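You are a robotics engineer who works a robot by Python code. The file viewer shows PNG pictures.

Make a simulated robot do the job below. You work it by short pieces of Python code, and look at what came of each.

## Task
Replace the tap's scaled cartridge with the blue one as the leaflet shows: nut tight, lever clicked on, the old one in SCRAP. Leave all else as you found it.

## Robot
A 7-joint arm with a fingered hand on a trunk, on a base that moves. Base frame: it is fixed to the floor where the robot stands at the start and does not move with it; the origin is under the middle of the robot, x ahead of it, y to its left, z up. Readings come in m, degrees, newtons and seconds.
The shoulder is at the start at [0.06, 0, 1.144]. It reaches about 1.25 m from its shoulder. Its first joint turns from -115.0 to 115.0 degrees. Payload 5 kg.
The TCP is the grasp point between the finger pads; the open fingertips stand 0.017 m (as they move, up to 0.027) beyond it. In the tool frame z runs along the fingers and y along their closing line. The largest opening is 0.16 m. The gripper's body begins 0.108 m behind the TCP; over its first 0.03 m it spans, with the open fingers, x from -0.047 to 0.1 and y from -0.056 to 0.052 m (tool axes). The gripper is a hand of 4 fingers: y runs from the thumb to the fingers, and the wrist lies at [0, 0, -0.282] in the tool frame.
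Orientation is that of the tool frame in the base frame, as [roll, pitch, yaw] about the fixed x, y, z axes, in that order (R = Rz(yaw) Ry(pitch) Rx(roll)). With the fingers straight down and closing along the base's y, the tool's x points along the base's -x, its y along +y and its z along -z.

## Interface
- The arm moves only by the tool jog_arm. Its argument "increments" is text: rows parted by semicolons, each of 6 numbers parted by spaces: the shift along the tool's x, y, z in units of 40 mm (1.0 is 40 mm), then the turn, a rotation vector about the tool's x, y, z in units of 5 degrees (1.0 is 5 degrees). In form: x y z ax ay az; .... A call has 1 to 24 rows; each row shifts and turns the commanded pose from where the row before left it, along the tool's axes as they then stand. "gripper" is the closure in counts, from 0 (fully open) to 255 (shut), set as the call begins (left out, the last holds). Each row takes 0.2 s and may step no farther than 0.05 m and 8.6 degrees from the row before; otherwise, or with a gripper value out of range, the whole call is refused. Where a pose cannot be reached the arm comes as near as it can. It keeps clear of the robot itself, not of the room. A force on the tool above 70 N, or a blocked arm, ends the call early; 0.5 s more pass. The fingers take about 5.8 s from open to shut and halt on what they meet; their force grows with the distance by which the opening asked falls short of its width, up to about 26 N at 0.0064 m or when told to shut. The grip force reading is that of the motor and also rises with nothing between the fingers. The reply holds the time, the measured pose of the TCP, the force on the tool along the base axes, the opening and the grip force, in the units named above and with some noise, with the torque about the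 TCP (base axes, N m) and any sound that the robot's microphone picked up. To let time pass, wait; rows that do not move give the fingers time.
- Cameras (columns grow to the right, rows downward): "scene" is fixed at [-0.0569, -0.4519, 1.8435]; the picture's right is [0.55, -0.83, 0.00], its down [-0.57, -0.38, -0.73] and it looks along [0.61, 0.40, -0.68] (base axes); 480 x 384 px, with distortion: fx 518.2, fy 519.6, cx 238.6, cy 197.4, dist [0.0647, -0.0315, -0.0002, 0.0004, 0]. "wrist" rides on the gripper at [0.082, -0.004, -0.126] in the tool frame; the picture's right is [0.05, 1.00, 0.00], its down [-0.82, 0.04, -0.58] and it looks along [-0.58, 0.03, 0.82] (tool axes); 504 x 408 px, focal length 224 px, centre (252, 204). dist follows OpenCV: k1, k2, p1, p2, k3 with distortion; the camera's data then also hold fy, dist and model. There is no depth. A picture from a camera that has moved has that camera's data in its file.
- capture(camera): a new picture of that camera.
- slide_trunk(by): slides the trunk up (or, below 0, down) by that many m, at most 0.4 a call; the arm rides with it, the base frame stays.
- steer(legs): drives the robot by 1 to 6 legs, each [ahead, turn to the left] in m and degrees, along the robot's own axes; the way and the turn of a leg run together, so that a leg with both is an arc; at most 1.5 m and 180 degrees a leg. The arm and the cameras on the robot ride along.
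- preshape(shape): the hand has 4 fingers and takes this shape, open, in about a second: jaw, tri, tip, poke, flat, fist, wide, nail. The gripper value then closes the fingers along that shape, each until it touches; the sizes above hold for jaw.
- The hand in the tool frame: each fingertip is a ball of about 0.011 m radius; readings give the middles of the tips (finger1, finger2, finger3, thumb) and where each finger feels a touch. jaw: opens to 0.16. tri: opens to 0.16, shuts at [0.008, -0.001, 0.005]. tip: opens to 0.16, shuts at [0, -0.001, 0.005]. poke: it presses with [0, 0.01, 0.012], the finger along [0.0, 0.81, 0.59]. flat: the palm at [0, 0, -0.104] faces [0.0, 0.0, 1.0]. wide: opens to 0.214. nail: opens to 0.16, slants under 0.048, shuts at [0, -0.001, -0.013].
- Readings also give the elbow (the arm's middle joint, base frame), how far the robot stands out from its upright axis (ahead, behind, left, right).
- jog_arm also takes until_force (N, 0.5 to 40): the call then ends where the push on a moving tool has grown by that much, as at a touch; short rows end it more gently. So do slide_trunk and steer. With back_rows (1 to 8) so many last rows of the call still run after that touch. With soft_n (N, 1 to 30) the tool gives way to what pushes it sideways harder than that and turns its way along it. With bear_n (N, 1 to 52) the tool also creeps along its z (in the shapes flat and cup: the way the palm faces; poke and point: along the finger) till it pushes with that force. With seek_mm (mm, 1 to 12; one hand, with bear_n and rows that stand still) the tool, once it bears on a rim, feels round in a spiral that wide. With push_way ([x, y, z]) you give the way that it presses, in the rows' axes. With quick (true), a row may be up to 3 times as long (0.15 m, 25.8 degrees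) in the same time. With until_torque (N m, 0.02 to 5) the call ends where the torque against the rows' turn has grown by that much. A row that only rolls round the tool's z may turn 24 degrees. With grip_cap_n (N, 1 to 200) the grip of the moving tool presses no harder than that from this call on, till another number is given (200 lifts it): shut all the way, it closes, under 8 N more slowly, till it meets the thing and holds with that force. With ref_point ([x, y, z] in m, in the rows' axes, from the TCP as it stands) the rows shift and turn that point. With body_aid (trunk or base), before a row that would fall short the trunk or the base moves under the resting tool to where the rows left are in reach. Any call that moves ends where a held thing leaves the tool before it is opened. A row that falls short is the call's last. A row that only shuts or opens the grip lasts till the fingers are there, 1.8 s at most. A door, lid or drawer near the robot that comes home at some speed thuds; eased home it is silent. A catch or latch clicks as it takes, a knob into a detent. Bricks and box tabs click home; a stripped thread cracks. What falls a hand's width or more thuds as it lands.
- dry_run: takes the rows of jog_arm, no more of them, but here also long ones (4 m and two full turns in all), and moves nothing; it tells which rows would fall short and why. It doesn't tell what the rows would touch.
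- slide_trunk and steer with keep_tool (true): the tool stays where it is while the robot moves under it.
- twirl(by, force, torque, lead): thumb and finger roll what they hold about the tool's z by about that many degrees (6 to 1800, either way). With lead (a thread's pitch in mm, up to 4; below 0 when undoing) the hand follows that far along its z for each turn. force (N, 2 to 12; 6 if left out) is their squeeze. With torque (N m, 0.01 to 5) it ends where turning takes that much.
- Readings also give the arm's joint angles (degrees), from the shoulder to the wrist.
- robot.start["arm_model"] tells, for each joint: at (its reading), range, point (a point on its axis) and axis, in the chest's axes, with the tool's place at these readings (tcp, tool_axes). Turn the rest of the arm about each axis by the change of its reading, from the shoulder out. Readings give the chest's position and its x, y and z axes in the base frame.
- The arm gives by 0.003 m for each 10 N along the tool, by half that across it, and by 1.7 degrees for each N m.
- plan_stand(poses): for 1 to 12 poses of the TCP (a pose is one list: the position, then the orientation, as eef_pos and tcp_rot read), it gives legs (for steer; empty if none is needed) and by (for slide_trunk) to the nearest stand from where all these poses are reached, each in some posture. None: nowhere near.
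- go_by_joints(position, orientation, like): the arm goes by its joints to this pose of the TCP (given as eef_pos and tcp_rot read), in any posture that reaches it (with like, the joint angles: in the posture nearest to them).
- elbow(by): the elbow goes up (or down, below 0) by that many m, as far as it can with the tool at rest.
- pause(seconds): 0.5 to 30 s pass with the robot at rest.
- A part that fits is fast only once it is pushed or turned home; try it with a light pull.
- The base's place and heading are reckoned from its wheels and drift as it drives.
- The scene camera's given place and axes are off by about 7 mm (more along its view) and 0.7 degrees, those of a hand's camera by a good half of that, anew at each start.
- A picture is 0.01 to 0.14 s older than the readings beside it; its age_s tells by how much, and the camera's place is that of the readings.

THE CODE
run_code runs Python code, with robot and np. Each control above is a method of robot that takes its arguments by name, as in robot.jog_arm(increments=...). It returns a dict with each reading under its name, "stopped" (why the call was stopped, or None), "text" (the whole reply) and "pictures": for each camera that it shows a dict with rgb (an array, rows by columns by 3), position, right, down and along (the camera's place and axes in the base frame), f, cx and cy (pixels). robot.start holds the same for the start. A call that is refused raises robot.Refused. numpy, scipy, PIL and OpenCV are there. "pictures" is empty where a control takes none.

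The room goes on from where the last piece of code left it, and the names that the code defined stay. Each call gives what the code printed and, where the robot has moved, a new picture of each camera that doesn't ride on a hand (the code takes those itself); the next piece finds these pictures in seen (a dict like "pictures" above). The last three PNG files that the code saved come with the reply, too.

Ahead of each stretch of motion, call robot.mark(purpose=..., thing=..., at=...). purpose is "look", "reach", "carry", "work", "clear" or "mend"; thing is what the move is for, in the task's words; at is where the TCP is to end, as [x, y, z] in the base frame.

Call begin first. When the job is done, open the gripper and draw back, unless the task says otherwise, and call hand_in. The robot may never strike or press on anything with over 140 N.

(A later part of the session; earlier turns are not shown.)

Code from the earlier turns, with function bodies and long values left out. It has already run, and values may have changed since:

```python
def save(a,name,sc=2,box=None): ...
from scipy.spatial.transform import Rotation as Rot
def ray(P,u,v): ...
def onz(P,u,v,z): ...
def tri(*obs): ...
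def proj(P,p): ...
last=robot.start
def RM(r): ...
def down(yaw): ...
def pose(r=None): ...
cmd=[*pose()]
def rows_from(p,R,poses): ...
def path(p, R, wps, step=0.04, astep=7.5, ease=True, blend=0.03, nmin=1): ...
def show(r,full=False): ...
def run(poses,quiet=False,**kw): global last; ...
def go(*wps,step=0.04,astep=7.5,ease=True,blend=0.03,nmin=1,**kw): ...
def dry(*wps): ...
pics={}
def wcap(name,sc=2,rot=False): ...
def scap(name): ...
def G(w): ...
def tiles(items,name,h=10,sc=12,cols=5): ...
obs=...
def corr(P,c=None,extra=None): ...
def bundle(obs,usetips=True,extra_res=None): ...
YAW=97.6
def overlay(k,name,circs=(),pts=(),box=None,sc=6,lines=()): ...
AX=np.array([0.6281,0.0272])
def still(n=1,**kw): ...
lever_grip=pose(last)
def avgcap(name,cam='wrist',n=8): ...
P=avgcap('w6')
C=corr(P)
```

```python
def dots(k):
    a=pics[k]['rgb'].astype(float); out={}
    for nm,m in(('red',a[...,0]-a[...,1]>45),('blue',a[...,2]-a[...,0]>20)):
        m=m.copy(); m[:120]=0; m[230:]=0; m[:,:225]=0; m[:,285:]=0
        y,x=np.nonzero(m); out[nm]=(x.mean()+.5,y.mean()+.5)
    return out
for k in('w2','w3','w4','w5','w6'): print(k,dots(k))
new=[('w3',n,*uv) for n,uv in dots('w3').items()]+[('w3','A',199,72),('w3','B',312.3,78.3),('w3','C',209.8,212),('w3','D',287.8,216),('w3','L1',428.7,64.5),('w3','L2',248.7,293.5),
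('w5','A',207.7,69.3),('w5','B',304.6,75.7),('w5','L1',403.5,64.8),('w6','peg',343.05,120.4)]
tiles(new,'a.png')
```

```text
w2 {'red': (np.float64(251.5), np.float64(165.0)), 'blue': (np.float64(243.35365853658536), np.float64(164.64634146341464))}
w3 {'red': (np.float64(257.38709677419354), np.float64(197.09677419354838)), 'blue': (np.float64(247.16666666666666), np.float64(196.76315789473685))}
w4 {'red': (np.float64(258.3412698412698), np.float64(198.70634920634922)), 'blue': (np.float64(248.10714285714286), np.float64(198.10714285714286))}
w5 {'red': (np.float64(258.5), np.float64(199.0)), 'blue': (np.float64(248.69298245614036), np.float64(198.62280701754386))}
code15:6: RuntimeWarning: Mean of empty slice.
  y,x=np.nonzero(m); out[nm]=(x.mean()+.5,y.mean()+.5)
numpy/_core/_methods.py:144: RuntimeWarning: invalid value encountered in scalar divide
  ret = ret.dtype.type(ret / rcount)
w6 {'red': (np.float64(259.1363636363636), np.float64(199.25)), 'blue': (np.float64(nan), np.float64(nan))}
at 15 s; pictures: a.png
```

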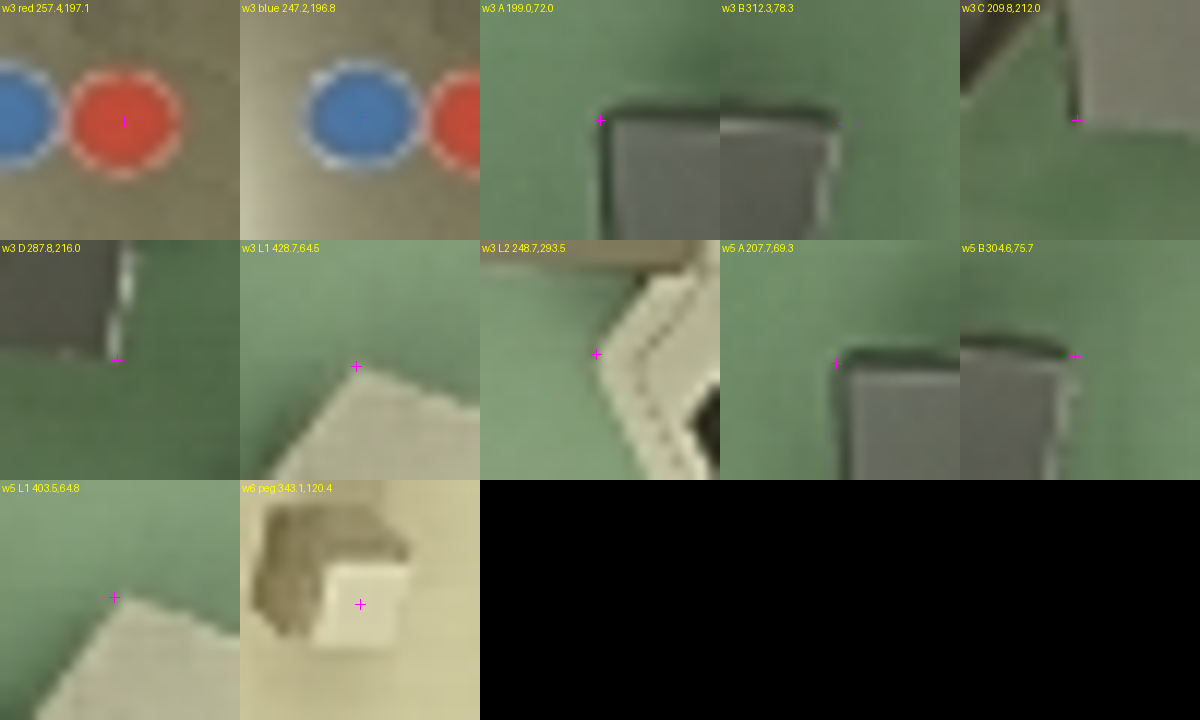

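```python
new=[o for o in new if not(o[0]=='w5' and o[1] in 'AB')]+[('w5','A',208,69.5),('w5','B',304.1,75.7)]+[('w4',n,*uv) for n,uv in dots('w4').items()]
obs2=obs+new
def ex(X,c):
    h=lever_grip[1].inv().apply((X['red']+X['blue'])/2-lever_grip[0])
    return np.array([(h[0]+0.002)/0.0015,(h[1]+0.0008)/0.0007])
cal,X=bundle(obs2,True,ex)
h=(X['red']+X['blue'])/2; print('hub',h,'in tool',lever_grip[1].inv().apply(h-lever_grip[0]))
C=corr(pics['w6'])
q=[onz(C,325+u/25,103+v/25,X['peg'][2]) for u,v in[(375,345),(555,350),(525,525),(350,520)]]; print(np.array(q))
# lever end in w4 vs w5
tiles([('w4','e',235,287.5),('w4','e',259,288.3),('w5','e',235.5,284.7),('w5','e',260,285.5),('w6','e',235.5,284.7),('w6','e',260,285.5)],'a.png')
overlay('w6','b.png',pts=[X['peg']+[0,0,-0.012]+Rot.from_euler('z',73.9,degrees=True).apply([a*.0048,b*.0048,0]) for a in(-1,1) for b in(-1,1)]+[X['peg']],box=(325,103,357,135),sc=20)
```

```text
cost 28.96092289751877 cal [-0.0015 -0.0035 -0.0017  0.0021 -0.003  -0.0194 -0.0018  0.0032  0.0062
  0.0001 -0.0031 -0.0019] sd [0.0007 0.001  0.0018 0.0027 0.0028 0.002 ]
A [0.5679 0.0723 0.8765] [0.0005 0.0007 0.0022]
B [0.6751 0.0869 0.8765] [0.0006 0.0007 0.0022]
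C [ 0.5906 -0.094   0.8765] [0.0007 0.0011 0.0022]
D [ 0.6985 -0.08    0.8764] [0.0009 0.0011 0.0022]
E1 [ 0.6314 -0.0684  1.0052] [0.0007 0.0012 0.0021]
E2 [ 0.651  -0.0659  1.0049] [0.0007 0.0012 0.0021]
L1 [0.7837 0.1179 0.8685] [0.001  0.0009 0.0025]
L2 [ 0.6786 -0.2862  0.8684] [0.0011 0.0015 0.0025]
blue [0.6253 0.0264 1.008 ] [0.0005 0.0008 0.0018]
peg [ 0.7315 -0.4477  0.8826] [0.0011 0.0013 0.003 ]
red [0.6315 0.0272 1.0081] [0.0005 0.0008 0.0018]
hub [0.6284 0.0268 1.0081] in tool [-0.0017 -0.0001 -0.0078]
[[ 0.7287 -0.4433  0.8826]
 [ 0.7361 -0.4454  0.8826]
 [ 0.7348 -0.4525  0.8826]
 [ 0.7274 -0.4505  0.8826]]
at 15 s; pictures: a.png, b.png
```

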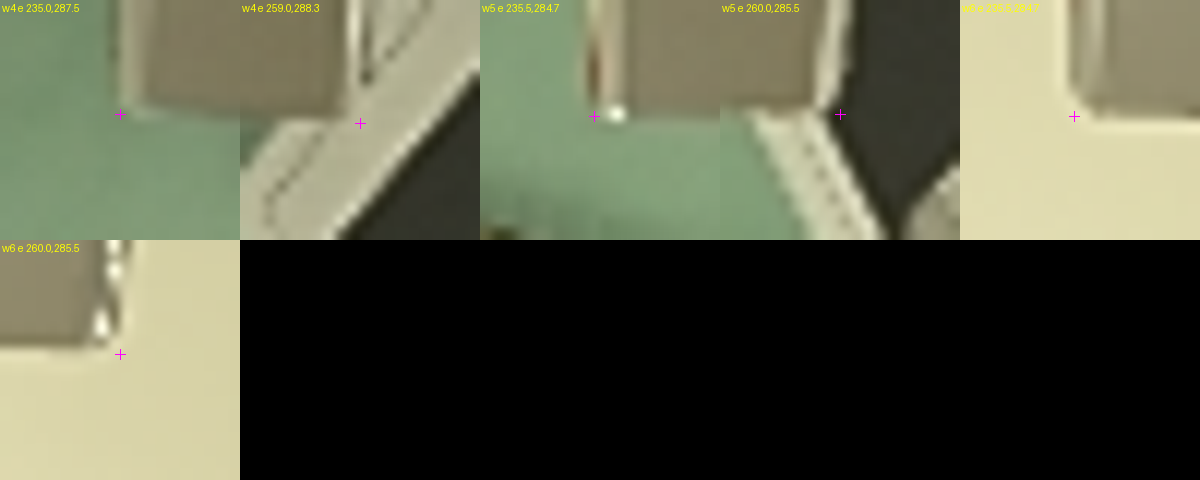

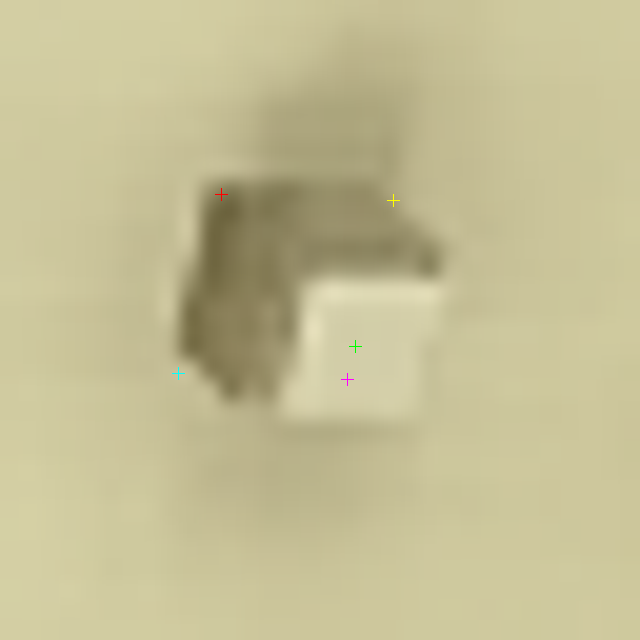

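```python
AX=np.array([0.6284,0.0268])
Rp=down(74.3)*Rot.from_euler('y',-1.8,degrees=True)
hubT=np.array([-0.0013,0.0001,0.0185])
peg=np.array([0.7317,-0.4479,0.8826])
r=go((peg+[0,0,0.055]-Rp.apply(hubT),Rp),step=0.03)
P=avgcap('w7',n=4); save(P['rgb'],'w7.png',2)
overlay('w7','b.png',pts=[peg+[0,0,-0.0135]+Rot.from_euler('z',73.9,degrees=True).apply([a*.0048,b*.0048,0]) for a in(-1,1) for b in(-1,1)]+[peg],box=(235,120,275,160),sc=20)
```

```text
{'stopped': None, 'time_s': 16.3, 'eef_pos': [0.7341, -0.4445, 0.9569], 'tcp_rot': [179.8, 1.7, 74.1], 'force': [-0.6, 0.4, -1.1], 'ft_torque': [0.01, 0.01, -0.02], 'width': 0.0323, 'gripper_force': 25.7, 'fingertips': [[0.0293, 0.0935, 0.0039], [0.0, 0.0245, 0.0055], [-0.03, 0.0955, 0.0051], [0.0003, -0.0282, 0.0048]], 'touch': [None, [-0.001, 0.018, 0.0059], None, [-0.0016, -0.0191, 0.0041]], 'joint angles': [23.3, 47.9, -16.2, 76.2, 12.4, 57.0, -25.1], "joints allow a turn about the tool's z of": [220.0, -180.0]}
cam sd [0. 0. 0.]
at 16 s; pictures: scene, w7.png, b.png
```

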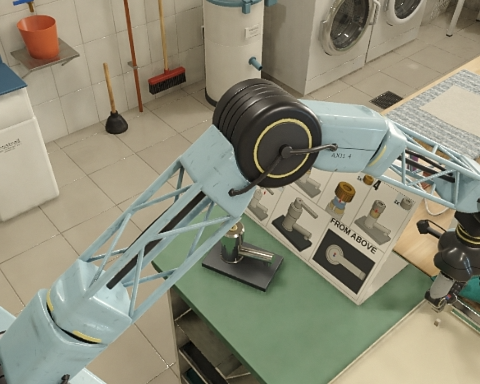

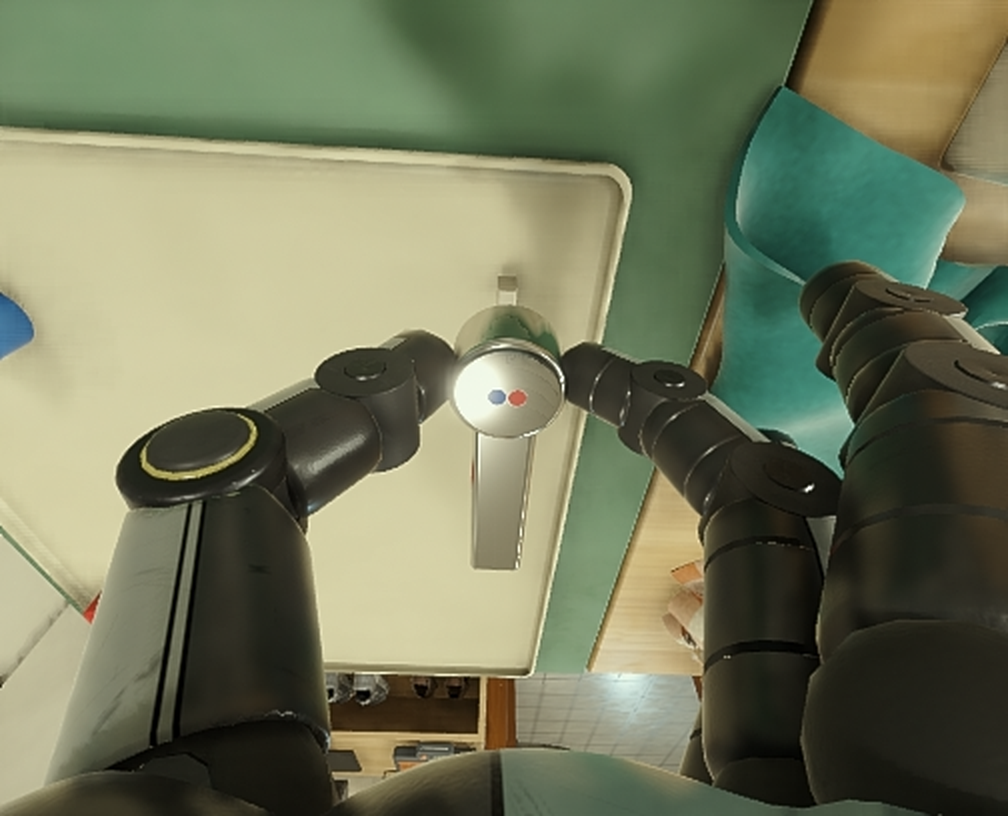

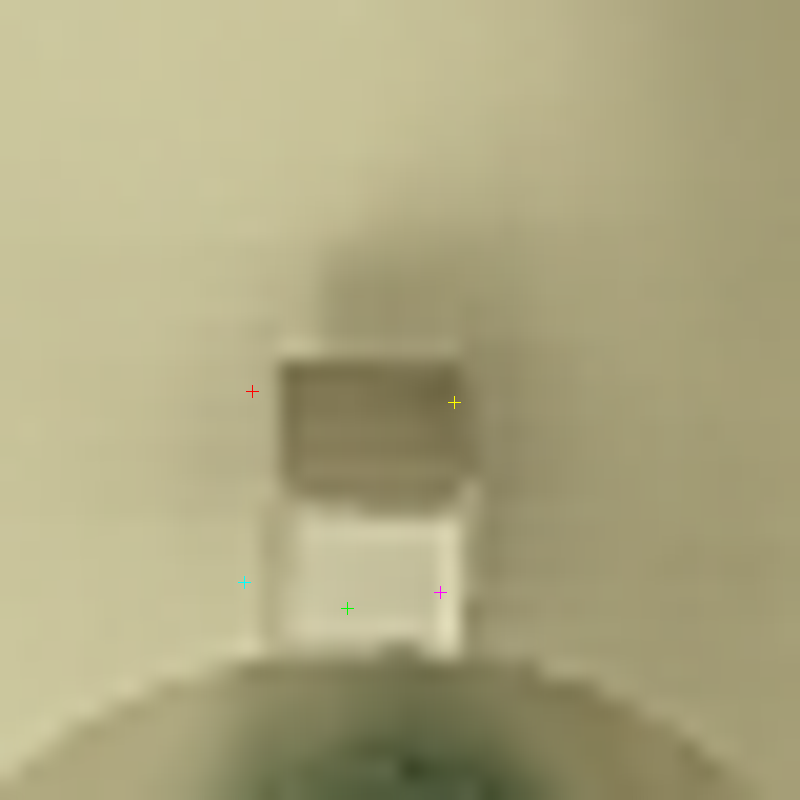

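```python
C7=corr(pics['w7']); print(tri((corr(pics['w6']),343.05,120.4),(C7,253.5,149.75)))
for z in(0.879,0.881,0.8826): print(onz(C7,253.5,149.75,z))
p,R=pose(); print('hub meas',p+R.apply(hubT),'cmd',cmd[0]+cmd[1].apply(hubT),cmd[0])
am=robot.start['arm_model']
def fk(r):
    q=np.radians(np.array(r['joint angles'])-am['at']); p=np.array(am['tcp'],float); M=Rot.from_matrix(np.array(am['tool_axes']).T)
    for i in range(6,-1,-1):
        Q=Rot.from_rotvec(np.array(am['axis'][i])*q[i]); p=am['point'][i]+Q.apply(p-am['point'][i]); M=Q*M
    A=np.array(r['chest axes']).T
    return A@p+r['chest position']
print(fk(last),last['chest position'],last['robot x, y, heading'])
print(R.inv().apply(pics['w7']['position']-p))
```

```text
(array([ 0.7326, -0.4488,  0.8798]), [0.0001, 0.0001])
[ 0.7325 -0.449   0.879 ]
[ 0.7327 -0.4482  0.881 ]
[ 0.7329 -0.4475  0.8826]
hub meas [ 0.7338 -0.4463  0.9384] cmd [ 0.7317 -0.4479  0.9376] [ 0.7321 -0.4461  0.9561]
[ 0.7331 -0.4455  0.9561] [0.0002, -0.0005, 1.1435] [0.0005, 0.0014, -0.2]
[ 0.083  -0.0038 -0.1247]
at 16 s; pictures: none, as the robot has not moved
```

```python
rd={'w0':([0.6789,0.2849,1.1303],[180,-0.1,-180]),'w1':([0.631,0.0356,1.1198],[179.9,0.1,110.0]),'w2':([0.6339,0.0269,1.044],[-180,0,96.7]),'w3':([0.6291,0.0266,1.0009],[-179.9,-0.1,97.7]),'w4':([0.6282,0.0285,1.0003],[-179.9,-0.1,97.7]),'w5':([0.6288,0.0282,1.0446],[-179.9,-0.2,97.7]),'w6':([0.6353,-0.4348,1.0103],[-179.9,0,72.9]),'w7':([0.7341,-0.4445,0.9569],[179.8,1.7,74.1])}
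def camR(P): return Rot.from_matrix(np.stack([P['right'],P['down'],P['along']],1))
ts=[];Rs=[]
for k,(p,e) in rd.items():
    R=RM(e); t=R.inv().apply(pics[k]['position']-p); Q=R.inv()*camR(pics[k]); ts.append(t); Rs.append(Q); print(k,t,Q.as_euler('xyz',degrees=True))
```

```text
w0 [ 0.0813 -0.0041 -0.125 ] [-35.4433   0.0359  87.095 ]
w1 [ 0.0813 -0.0016 -0.1245] [-35.217    0.0688  87.0565]
w2 [ 0.0812 -0.0044 -0.1251] [-35.1597  -0.0376  87.0444]
w3 [ 0.0819 -0.0027 -0.1252] [-35.2586   0.0444  86.9216]
w4 [ 0.0815 -0.0031 -0.1255] [-35.1854   0.0538  86.9817]
w5 [ 0.0833 -0.0045 -0.1249] [-35.3554   0.0435  86.9753]
w6 [ 0.0825 -0.0029 -0.1239] [-35.2388   0.1456  87.0737]
w7 [ 0.083  -0.0038 -0.1247] [-35.3094  -0.0179  87.0235]
at 16 s; pictures: none, as the robot has not moved
```

```python
tc=np.mean(ts,0); Rc=Rot.concatenate(Rs).mean()
def camtcp(P):
    R=camR(P)*Rc.inv(); return P['position']-R.apply(tc),R
pc,_=camtcp(pics['w7'])
hub=onz(C7,253.7,198.8,pc[2]+0.0078); pg=onz(C7,253.5,149.75,0.882); print(hub,pg)
dl=(pg-hub)*[1,1,0]; print(dl)
tgt=cmd[0]+dl
r=go((np.r_[tgt[:2],0.907],Rp),step=0.015)
r=go((np.r_[tgt[:2],0.884],Rp),step=0.003,ease=False,until_force=4)
P=wcap('w8')
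```

```text
[ 0.7335 -0.4439  0.9646] [ 0.7328 -0.4477  0.882 ]
[-0.0007 -0.0039 -0.    ]
{'stopped': None, 'time_s': 17.6, 'eef_pos': [0.7334, -0.4509, 0.907], 'tcp_rot': [179.8, 1.7, 74.2], 'force': [-0.5, -0.4, -0.9], 'ft_torque': [0.05, 0.04, 0.0], 'width': 0.0323, 'gripper_force': 25.6, 'fingertips': [[0.0293, 0.0935, 0.0039], [0.0, 0.0245, 0.0055], [-0.03, 0.0955, 0.0051], [0.0003, -0.0282, 0.0048]], 'touch': [None, [-0.0014, 0.0174, 0.0062], None, [-0.0022, -0.0194, 0.0041]], 'joint angles': [24.1, 51.0, -15.4, 76.8, 12.9, 53.2, -25.7], "joints allow a turn about the tool's z of": [220.0, -180.0]}
{'stopped': None, 'time_s': 19.5, 'eef_pos': [0.7336, -0.4485, 0.8852], 'tcp_rot': [179.7, 1.7, 74.2], 'force': [0.8, 2.0, 2.1], 'ft_torque': [0.0, 0.01, 0.01], 'width': 0.0323, 'gripper_force': 26.0, 'fingertips': [[0.0293, 0.0935, 0.0039], [0.0, 0.0245, 0.0055], [-0.03, 0.0955, 0.0051], [0.0003, -0.0282, 0.0048]], 'touch': [None, [-0.0004, 0.0182, 0.0062], None, [-0.0025, -0.0191, 0.0041]], 'joint angles': [24.3, 52.4, -14.9, 77.1, 13.2, 51.4, -25.9], "joints allow a turn about the tool's z of": [220.0, -190.0]}
at 20 s; pictures: scene, w8.png
```

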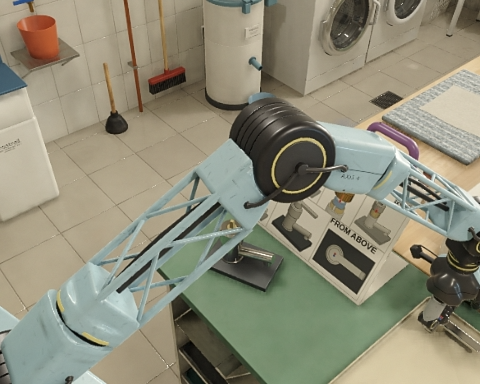

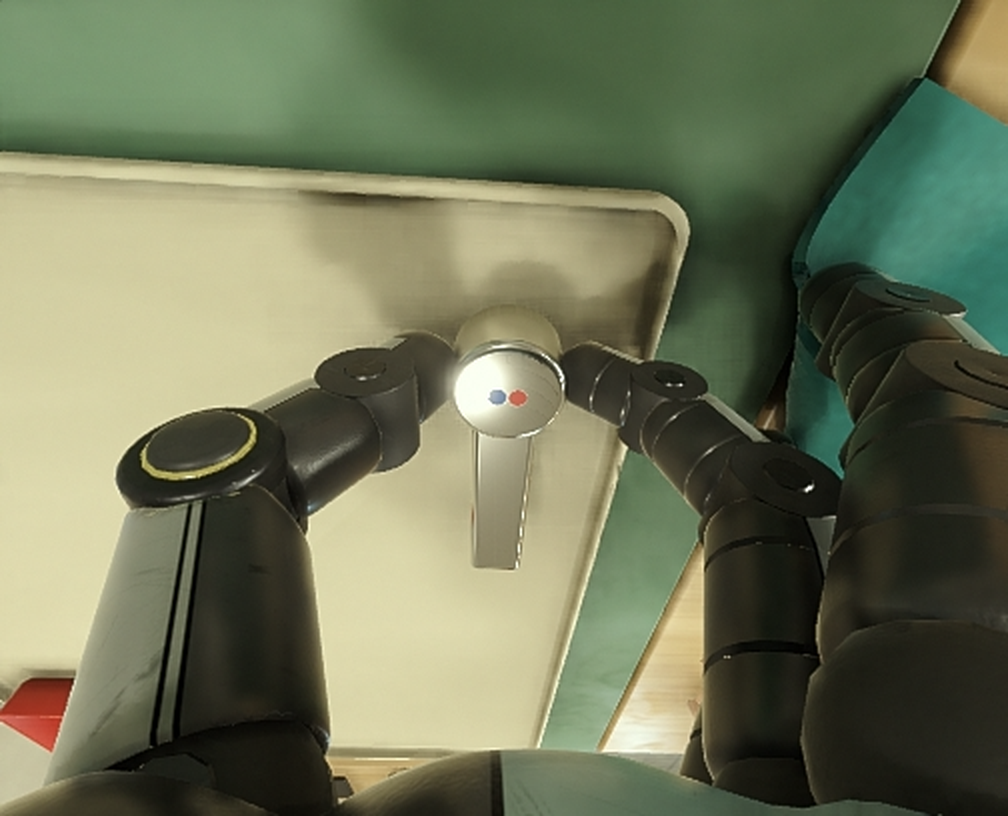

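```python
lever_park=(cmd[0].copy(),cmd[1]); lever_park_meas=pose()
C6,C8=corr(pics['w6']),corr(pics['w8'])
print(tri((C7,390.5,43.5),(C8,461,39),(C6,469,25.5)))
print(tri((C7,364,114),(C8,396.5,131),(C6,442.5,80)))
p,R=pose()
for t in([0.0293,0.0935,0.0039],[0.0306,0.1252,-0.0153],[-0.03,0.0955,0.0051],[-0.03,0.1233,-0.013]): print(p+R.apply(t))
overlay('w7','a.png',pts=[p+R.apply(t) for t in([0.0293,0.0935,0.0039],[0.0306,0.1252,-0.0153],[-0.03,0.0955,0.0051],[-0.03,0.1233,-0.013])],sc=2)
overlay('s0','b.png',pts=[p+R.apply(t) for t in([0.0293,0.0935,0.0039],[0.0306,0.1252,-0.0153],[-0.03,0.0955,0.0051],[-0.03,0.1233,-0.013])],box=(380,230,480,340),sc=8)
```

```text
(array([ 0.8537, -0.3949,  0.8624]), [0.0003, 0.0002, 0.0004])
(array([ 0.8308, -0.4372,  0.8708]), [0.0048, 0.0064, 0.0036])
[ 0.8315 -0.4459  0.8809]
[ 0.8624 -0.4527  0.9002]
[ 0.8173 -0.5035  0.8815]
[ 0.8441 -0.5105  0.8997]
at 20 s; pictures: a.png, b.png
```

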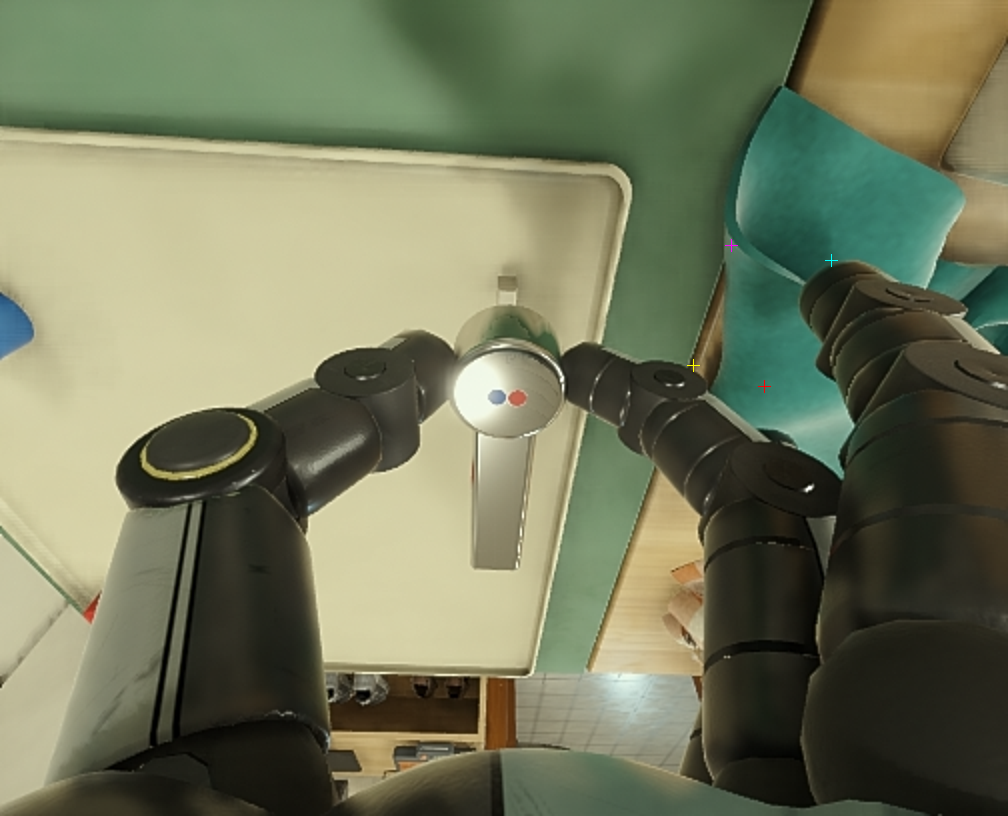

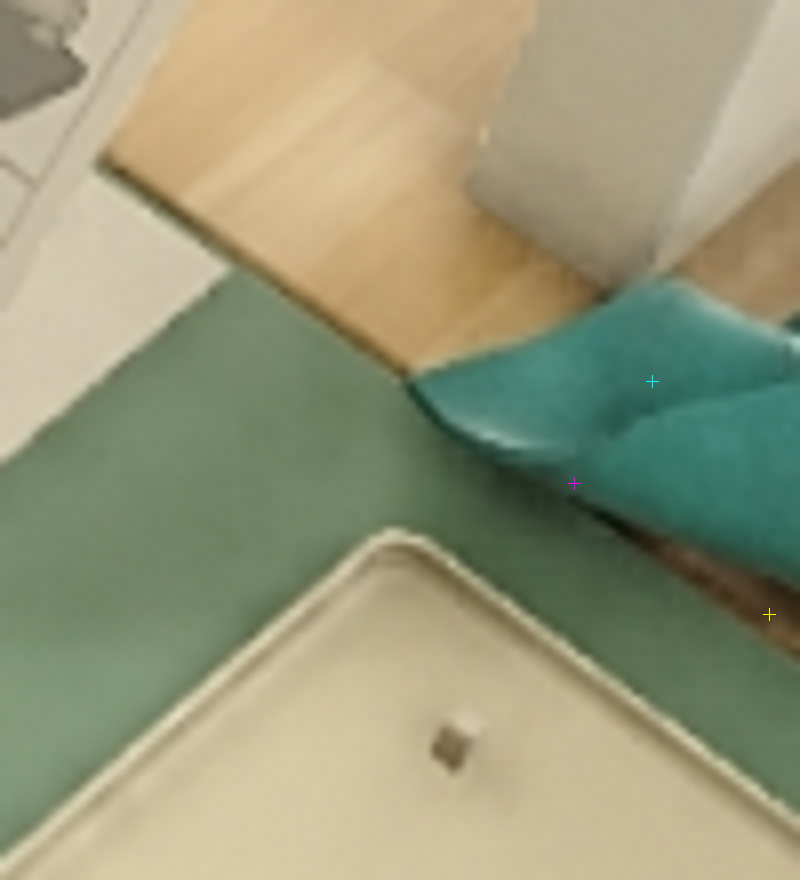

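```python
robot.mark(purpose='clear',thing='lever',at=[*cmd[0][:2],0.94])
r=still(1,gripper=G(0.046))
r=go((np.r_[cmd[0][:2],0.94],down(74.3)),step=0.02)
P=wcap('w9')
```

```text
{'stopped': None, 'time_s': 20.8, 'eef_pos': [0.7327, -0.4489, 0.8841], 'tcp_rot': [179.8, 1.8, 74.0], 'force': [0.2, -0.2, 0.7], 'mean force': [0.3, 0.82, 0.74], 'ft_torque': [0.01, -0.01, 0.01], 'width': 0.0461, 'gripper_force': 0.0, 'fingertips': [[0.0296, 0.1239, -0.0152], [0.0003, 0.034, 0.0078], [-0.0299, 0.1223, -0.0118], [-0.0004, -0.036, 0.0041]], 'joint angles': [24.2, 52.5, -15.0, 77.1, 13.1, 51.3, -25.8], "joints allow a turn about the tool's z of": [220.0, -190.0]}
{'stopped': None, 'time_s': 22.0, 'eef_pos': [0.7323, -0.4497, 0.9409], 'tcp_rot': [179.7, -0.1, 74.2], 'force': [-0.2, -0.1, -0.8], 'ft_torque': [-0.01, 0.02, 0.0], 'width': 0.046, 'gripper_force': 0.0, 'fingertips': [[0.0296, 0.1239, -0.0152], [0.0003, 0.034, 0.0078], [-0.0302, 0.1256, -0.0148], [-0.0004, -0.036, 0.0041]], 'joint angles': [24.5, 49.2, -15.7, 75.8, 14.4, 56.6, -27.1], "joints allow a turn about the tool's z of": [220.0, -180.0]}
at 22 s; pictures: scene, w9.png
```

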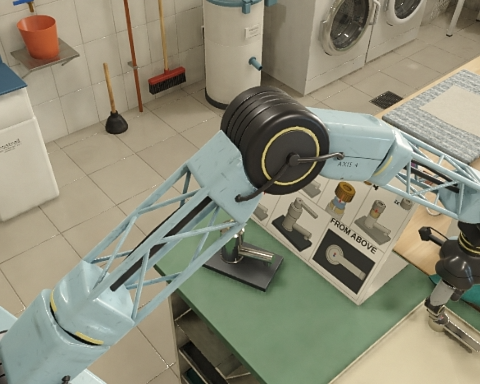

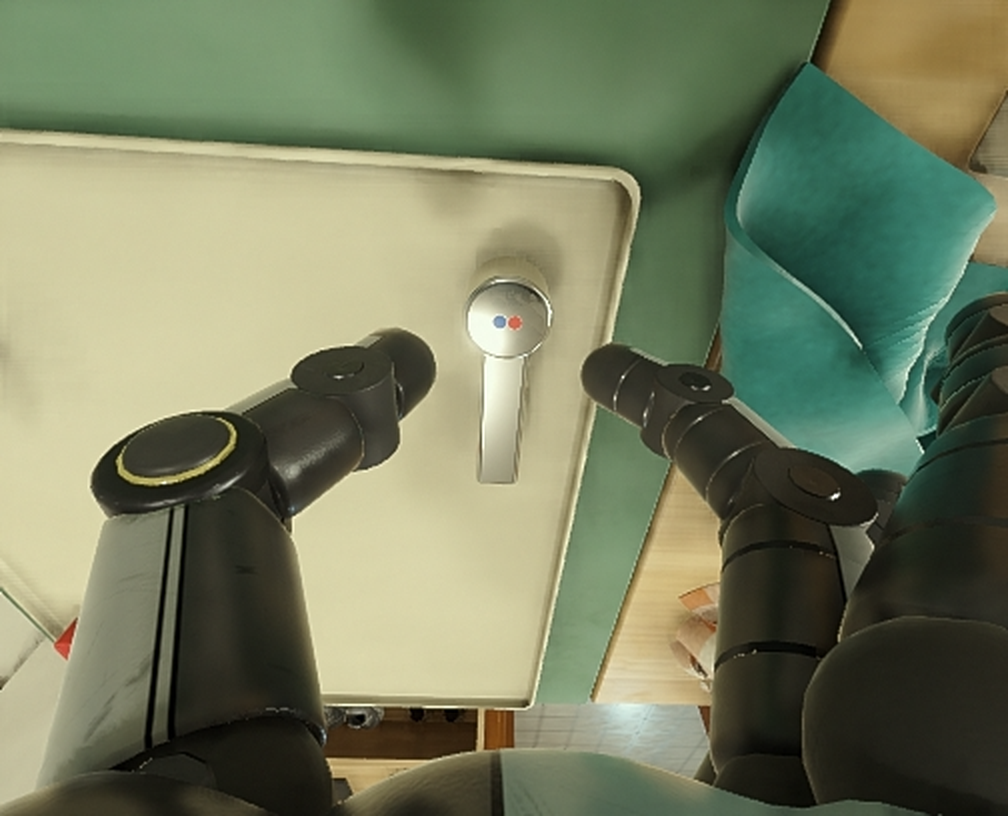

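```python
CS=corr(pics['s0']); L1,L2=X['L1'].copy(),X['L2'].copy()
e=(L1-L2); Lw=np.linalg.norm(e); e/=Lw; nb=np.array([e[1],-e[0],0])
o,d=ray(CS,708/2.5,262/2.5); T1=o+d*((L1-o)@e)/(d@e); print(T1,(T1-L1)@nb)
up=T1-L1; Lh=np.linalg.norm(up); up/=Lh
handpts=np.array([[x,y,z] for x in(-.045,.045) for y,z in((.137,-.015),(.125,-.06),(.105,.015),(.06,-.15))]+[[0,-.11,-.03],[.105,0,-.126],[.1,.02,-.126],[.1,-.02,-.126],[-.1,0,0]])
def leafdist(ps):
    m=9
    for p,R in ps:
        q=p+R.apply(handpts)-L2; a=np.clip(q@e,0,Lw); b=np.clip(q@up,0,Lh)
        m=min(m,np.linalg.norm(q-np.outer(a,e)-np.outer(b,up),axis=1).min())
    return m
wps=[([0.60,-0.40,1.0],down(76)),([0.575,-0.23,1.06],down(85)),([*AX,1.045],down(YAW))]
ps=path(cmd[0],cmd[1],wps,0.045,blend=0.08); print(leafdist(ps),len(ps))
if leafdist(ps)>0.03:
    robot.mark(purpose='reach',thing='cap',at=[*AX,0.966])
    r=run(ps,gripper=G(0.074))
    P=avgcap('w10',n=4); save(P['rgb'],'w10.png',2)
    overlay('w10','a.png',[([*AX,0.973],0.0288),([*AX,0.98],0.012)],pts=[[*AX,1.0]],box=(200,90,310,200),sc=8)
```

```text
[0.9276 0.0803 1.1315] 0.1486995823299583
0.03837279173379909 15
{'stopped': None, 'time_s': 25.6, 'eef_pos': [0.6295, 0.0289, 1.0434], 'tcp_rot': [179.9, 0.0, 97.6], 'force': [-0.4, 0.2, 0.9], 'ft_torque': [-0.01, 0.03, -0.03], 'width': 0.0734, 'gripper_force': 0.1, 'fingertips': [[0.0296, 0.1239, -0.0152], [0.0, 0.0477, 0.0077], [-0.0302, 0.1256, -0.0148], [-0.0002, -0.0502, 0.0042]], 'joint angles': [-7.2, 18.5, -5.1, 113.8, 2.3, 47.7, -6.8], "joints allow a turn about the tool's z of": [230.0, -220.0]}
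cam sd [0. 0. 0.]
at 26 s; pictures: scene, w10.png, a.png
```

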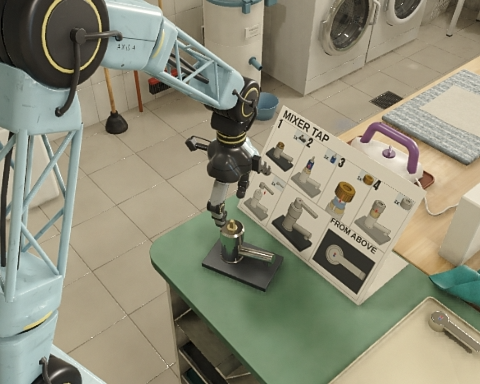

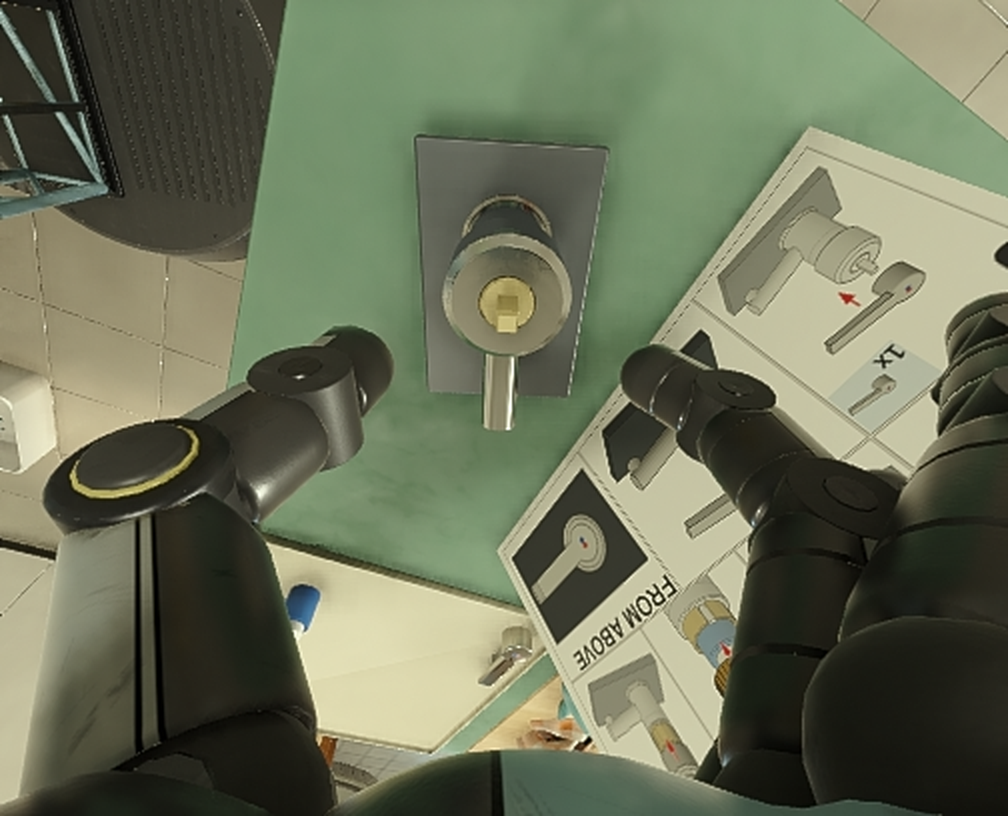

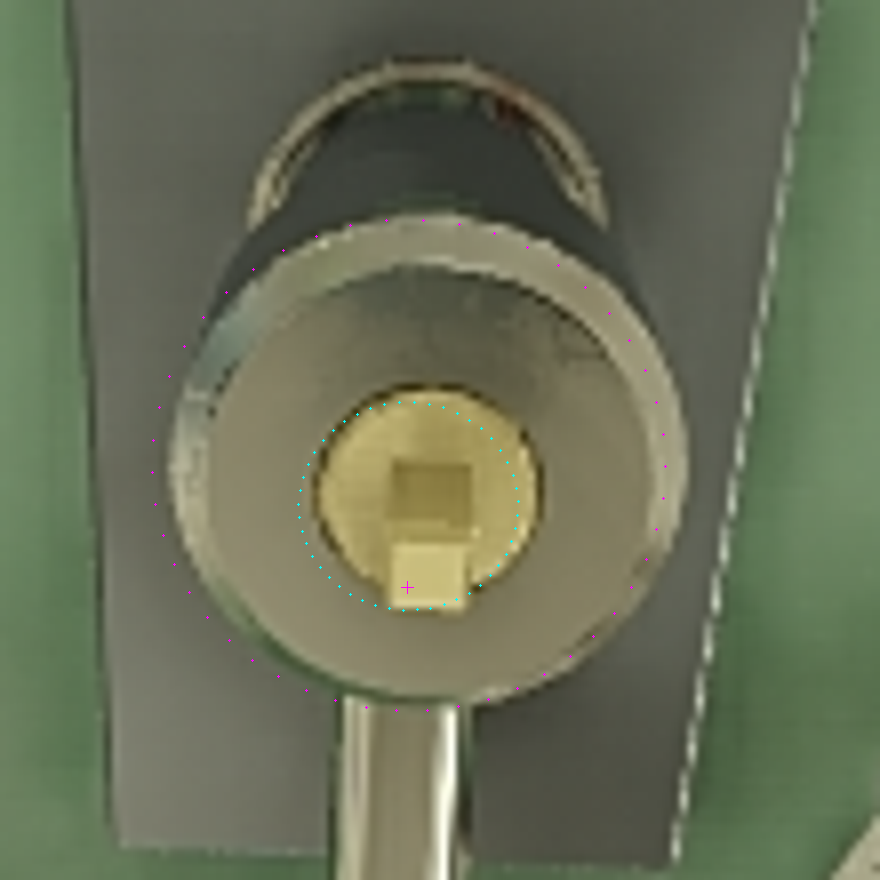

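```python
J={'w0':[-15.7,25.4,12.2,91.5,-5.8,63.8,-60.7],'w1':[-7.2,14.1,-4.2,109.1,1.2,56.7,-17.6],'w2':[-7.8,19.0,-6.2,113.0,2.9,48.1,-6.7],'w3':[-7.4,21.8,-5.6,115.3,3.2,43.1,-7.9],'w4':[-7.4,21.8,-5.6,115.4,3.3,43.0,-7.9],'w5':[-7.6,18.5,-5.8,113.7,2.7,48.0,-7.4],'w6':[24.9,36.2,-17.5,90.7,12.5,55.0,-29.3],'w7':[23.3,47.9,-16.2,76.2,12.4,57.0,-25.1],'w8':[24.3,52.4,-14.9,77.1,13.2,51.4,-25.9],'w9':[24.5,49.2,-15.7,75.8,14.4,56.6,-27.1],'w10':last['joint angles']}
rd['w8']=([0.7336,-0.4485,0.8852],[179.7,1.7,74.2]); rd['w9']=([0.7323,-0.4497,0.9409],[179.7,-0.1,74.2]); rd['w10']=(last['eef_pos'],last['tcp_rot'])
for k in J:
    f=fk({**last,'joint angles':J[k]}); print(k,f,(np.array(rd[k][0])-f)*1e3,(camtcp(pics[k])[0]-f)*1e3)
print(cmd[0],last['chest position'],last['chest axes'])
```

```text
w0 [0.6789 0.284  1.1301] [-0.025   0.8898  0.2076] [1.0309 0.0677 0.5693]
w1 [0.6321 0.035  1.1205] [-1.0966  0.5625 -0.712 ] [ 0.7617  0.6505 -1.0827]
w2 [0.6339 0.0258 1.0453] [-0.024   1.0906 -1.3478] [-1.1475  0.3557 -1.2478]
w3 [0.6296 0.0268 1.0029] [-0.4556 -0.1763 -1.9738] [ 0.3733 -0.1389 -1.6825]
w4 [0.629  0.027  1.0023] [-0.8212  1.4507 -1.972 ] [-0.4868  1.2338 -1.4852]
w5 [0.6284 0.0268 1.0457] [ 0.4461  1.393  -1.0741] [-0.6927  2.3252 -0.8871]
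w6 [ 0.6357 -0.4354  1.0116] [-0.4012  0.6284 -1.2901] [ 0.373   0.9619 -2.2857]
w7 [ 0.7328 -0.4455  0.9569] [ 1.2507  0.9639 -0.006 ] [ 1.0019  1.9854 -0.0899]
w8 [ 0.7325 -0.4492  0.8861] [ 1.1165  0.6806 -0.9358] [ 0.1287  2.1066 -0.1811]
w9 [ 0.7327 -0.4494  0.9407] [-0.3702 -0.3306  0.2176] [0.8579 0.5657 0.9919]
w10 [0.6287 0.0283 1.0448] [ 0.8094  0.5949 -1.4492] [ 1.6961  0.1225 -0.9208]
[0.6284 0.0268 1.045 ] [-0.0, -0.0004, 1.1444] [[1.0, -0.0001, -0.0002], [0.0001, 1.0, 0.0], [0.0002, 0.0, 1.0]]
at 26 s; pictures: none, as the robot has not moved
```

```python
FKB=np.array([0.0002,0.0008,-0.0008])
def fused(P,eef,joints): return (camtcp(P)[0]+np.array(eef)+fk({'joint angles':joints,'chest axes':[[1,0,-0.0001],[0,1,-0.0002],[0.0001,0.0002,1]],'chest position':[0.0002,-0.0004,last['chest position'][2] if abs(last['chest position'][2]-1.144)>0.002 else 1.1444]})+FKB)/3
for k in J:
    P=pics[k]
    if 'tcp' not in P:
        f=fused(P,rd[k][0],J[k]); P['position']=P['position']+f-camtcp(P)[0]; P['tcp']=f
def wcap(name,n=4,sc=2):
    Ps=[robot.capture(camera='wrist')['pictures']['wrist'] for _ in range(n)]
    P=dict(Ps[-1]); P['rgb']=np.mean([p['rgb'] for p in Ps],0).round().astype(np.uint8)
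    f=fused(P,last['eef_pos'],last['joint angles']); P['position']=P['position']+f-camtcp(P)[0]; P['tcp']=f; P['cmd']=cmd[0].copy(); P['r']={k:v for k,v in last.items() if k!='pictures'}
    print(name,'tcp',f,'cmd',cmd[0]); pics[name]=P; save(P['rgb'],name+'.png',sc); return P
AX=np.array([0.6284,0.0258])
r=go(([*AX,0.965],down(YAW)),step=0.02)
P=wcap('w11')
r=still(1,gripper=G(0.046))
P=wcap('w12')
```

```text
{'stopped': None, 'time_s': 27.3, 'eef_pos': [0.6281, 0.0277, 0.9655], 'tcp_rot': [179.9, -0.2, 97.6], 'force': [-0.3, -0.3, -0.7], 'ft_torque': [-0.02, 0.02, 0.01], 'width': 0.0734, 'gripper_force': 0.3, 'fingertips': [[0.0296, 0.1239, -0.0152], [0.0, 0.0477, 0.0077], [-0.0302, 0.1256, -0.0148], [-0.0002, -0.0502, 0.0042]], 'joint angles': [-7.7, 24.7, -6.1, 116.6, 4.4, 38.8, -9.0], "joints allow a turn about the tool's z of": [230.0, -220.0]}
w11 tcp [0.629  0.0273 0.9654] cmd [0.6284 0.0258 0.965 ]
{'stopped': None, 'time_s': 28.8, 'eef_pos': [0.628, 0.0276, 0.9653], 'tcp_rot': [179.9, -0.2, 97.6], 'force': [-0.4, -0.3, 1.0], 'mean force': [-0.03, 0.09, -0.08], 'ft_torque': [-0.01, 0.0, -0.03], 'width': 0.0513, 'gripper_force': 24.8, 'fingertips': [[0.0294, 0.1116, -0.0049], [-0.0003, 0.0353, 0.0053], [-0.0295, 0.1131, -0.0051], [0.0006, -0.0389, 0.004]], 'touch': [None, [-0.0001, 0.0289, 0.0057], None, [-0.0002, -0.0291, 0.0042]], 'joint angles': [-7.6, 24.7, -6.1, 116.7, 4.4, 38.7, -9.0], "joints allow a turn about the tool's z of": [230.0, -220.0]}
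w12 tcp [0.6287 0.0268 0.9651] cmd [0.6284 0.0258 0.965 ]
at 29 s; pictures: scene, w11.png, w12.png
```

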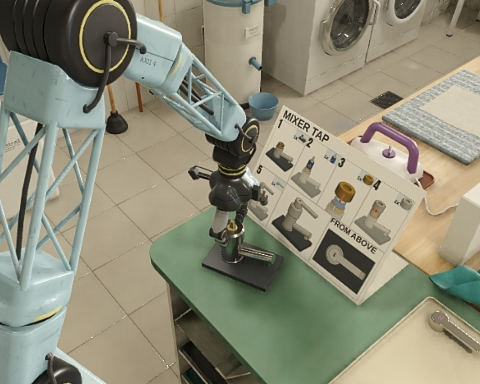

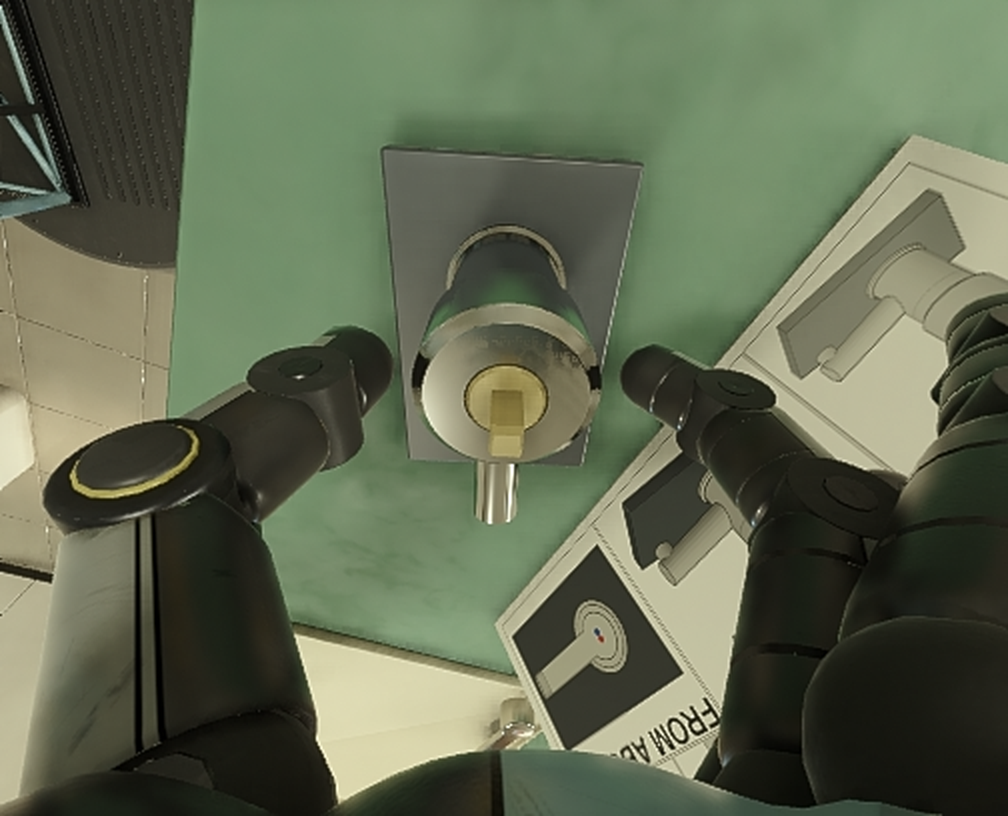

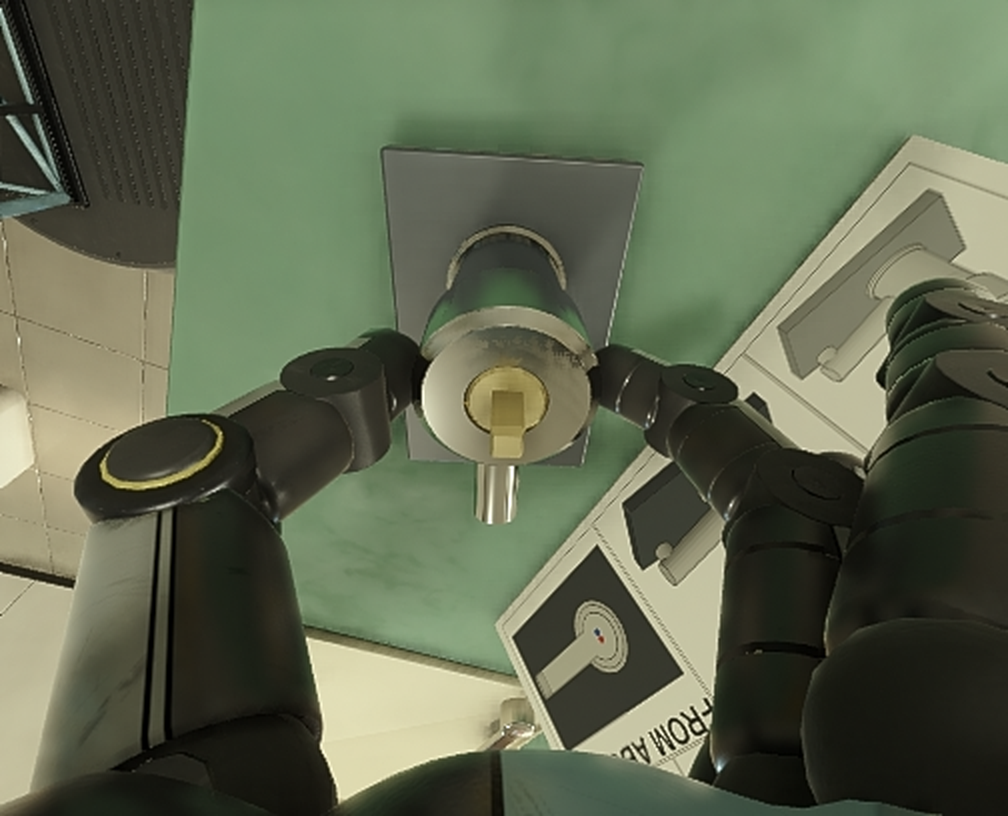

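```python
cap_grip=(cmd[0].copy(),cmd[1])
robot.mark(purpose='work',thing='cap',at=[*AX,1.055])
r=go(([*AX,0.99],down(YAW)),step=0.005,ease=False,until_force=25)
if not r['stopped']:
    r=go(([*AX,1.055],down(YAW)),step=0.016)
P=wcap('w13')
save(avgcap('s13','scene',4)['rgb'],'b.png',8,(180,160,300,300))
```

```text
{'stopped': None, 'time_s': 30.4, 'eef_pos': [0.6284, 0.0266, 0.9903], 'tcp_rot': [179.8, -0.2, 97.6], 'force': [-1.0, 0.5, -0.1], 'ft_torque': [0.01, -0.01, 0.01], 'width': 0.0513, 'gripper_force': 22.4, 'fingertips': [[0.0301, 0.0954, 0.0045], [-0.0003, 0.0353, 0.0053], [-0.0301, 0.094, 0.005], [0.0006, -0.0389, 0.004]], 'touch': [None, [0.0, 0.0279, 0.0062], None, [-0.0001, -0.0289, 0.0036]], 'joint angles': [-7.8, 22.6, -6.3, 116.0, 4.0, 41.5, -8.6], "joints allow a turn about the tool's z of": [230.0, -220.0]}
{'stopped': None, 'time_s': 32.1, 'eef_pos': [0.6294, 0.0259, 1.0556], 'tcp_rot': [179.9, -0.2, 97.6], 'force': [-0.4, 0.0, -0.1], 'ft_torque': [-0.03, 0.0, 0.0], 'width': 0.0513, 'gripper_force': 22.6, 'fingertips': [[0.0301, 0.0954, 0.0045], [-0.0003, 0.0353, 0.0053], [-0.0301, 0.094, 0.005], [0.0006, -0.0389, 0.004]], 'touch': [None, [0.0007, 0.0278, 0.0067], None, [0.0001, -0.029, 0.0036]], 'joint angles': [-8.2, 17.7, -6.6, 113.4, 2.9, 49.0, -7.7], "joints allow a turn about the tool's z of": [230.0, -220.0]}
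w13 tcp [0.6289 0.0265 1.0554] cmd [0.6284 0.0258 1.055 ]
cam sd [0. 0. 0.]
at 32 s; pictures: scene, w13.png, b.png
```

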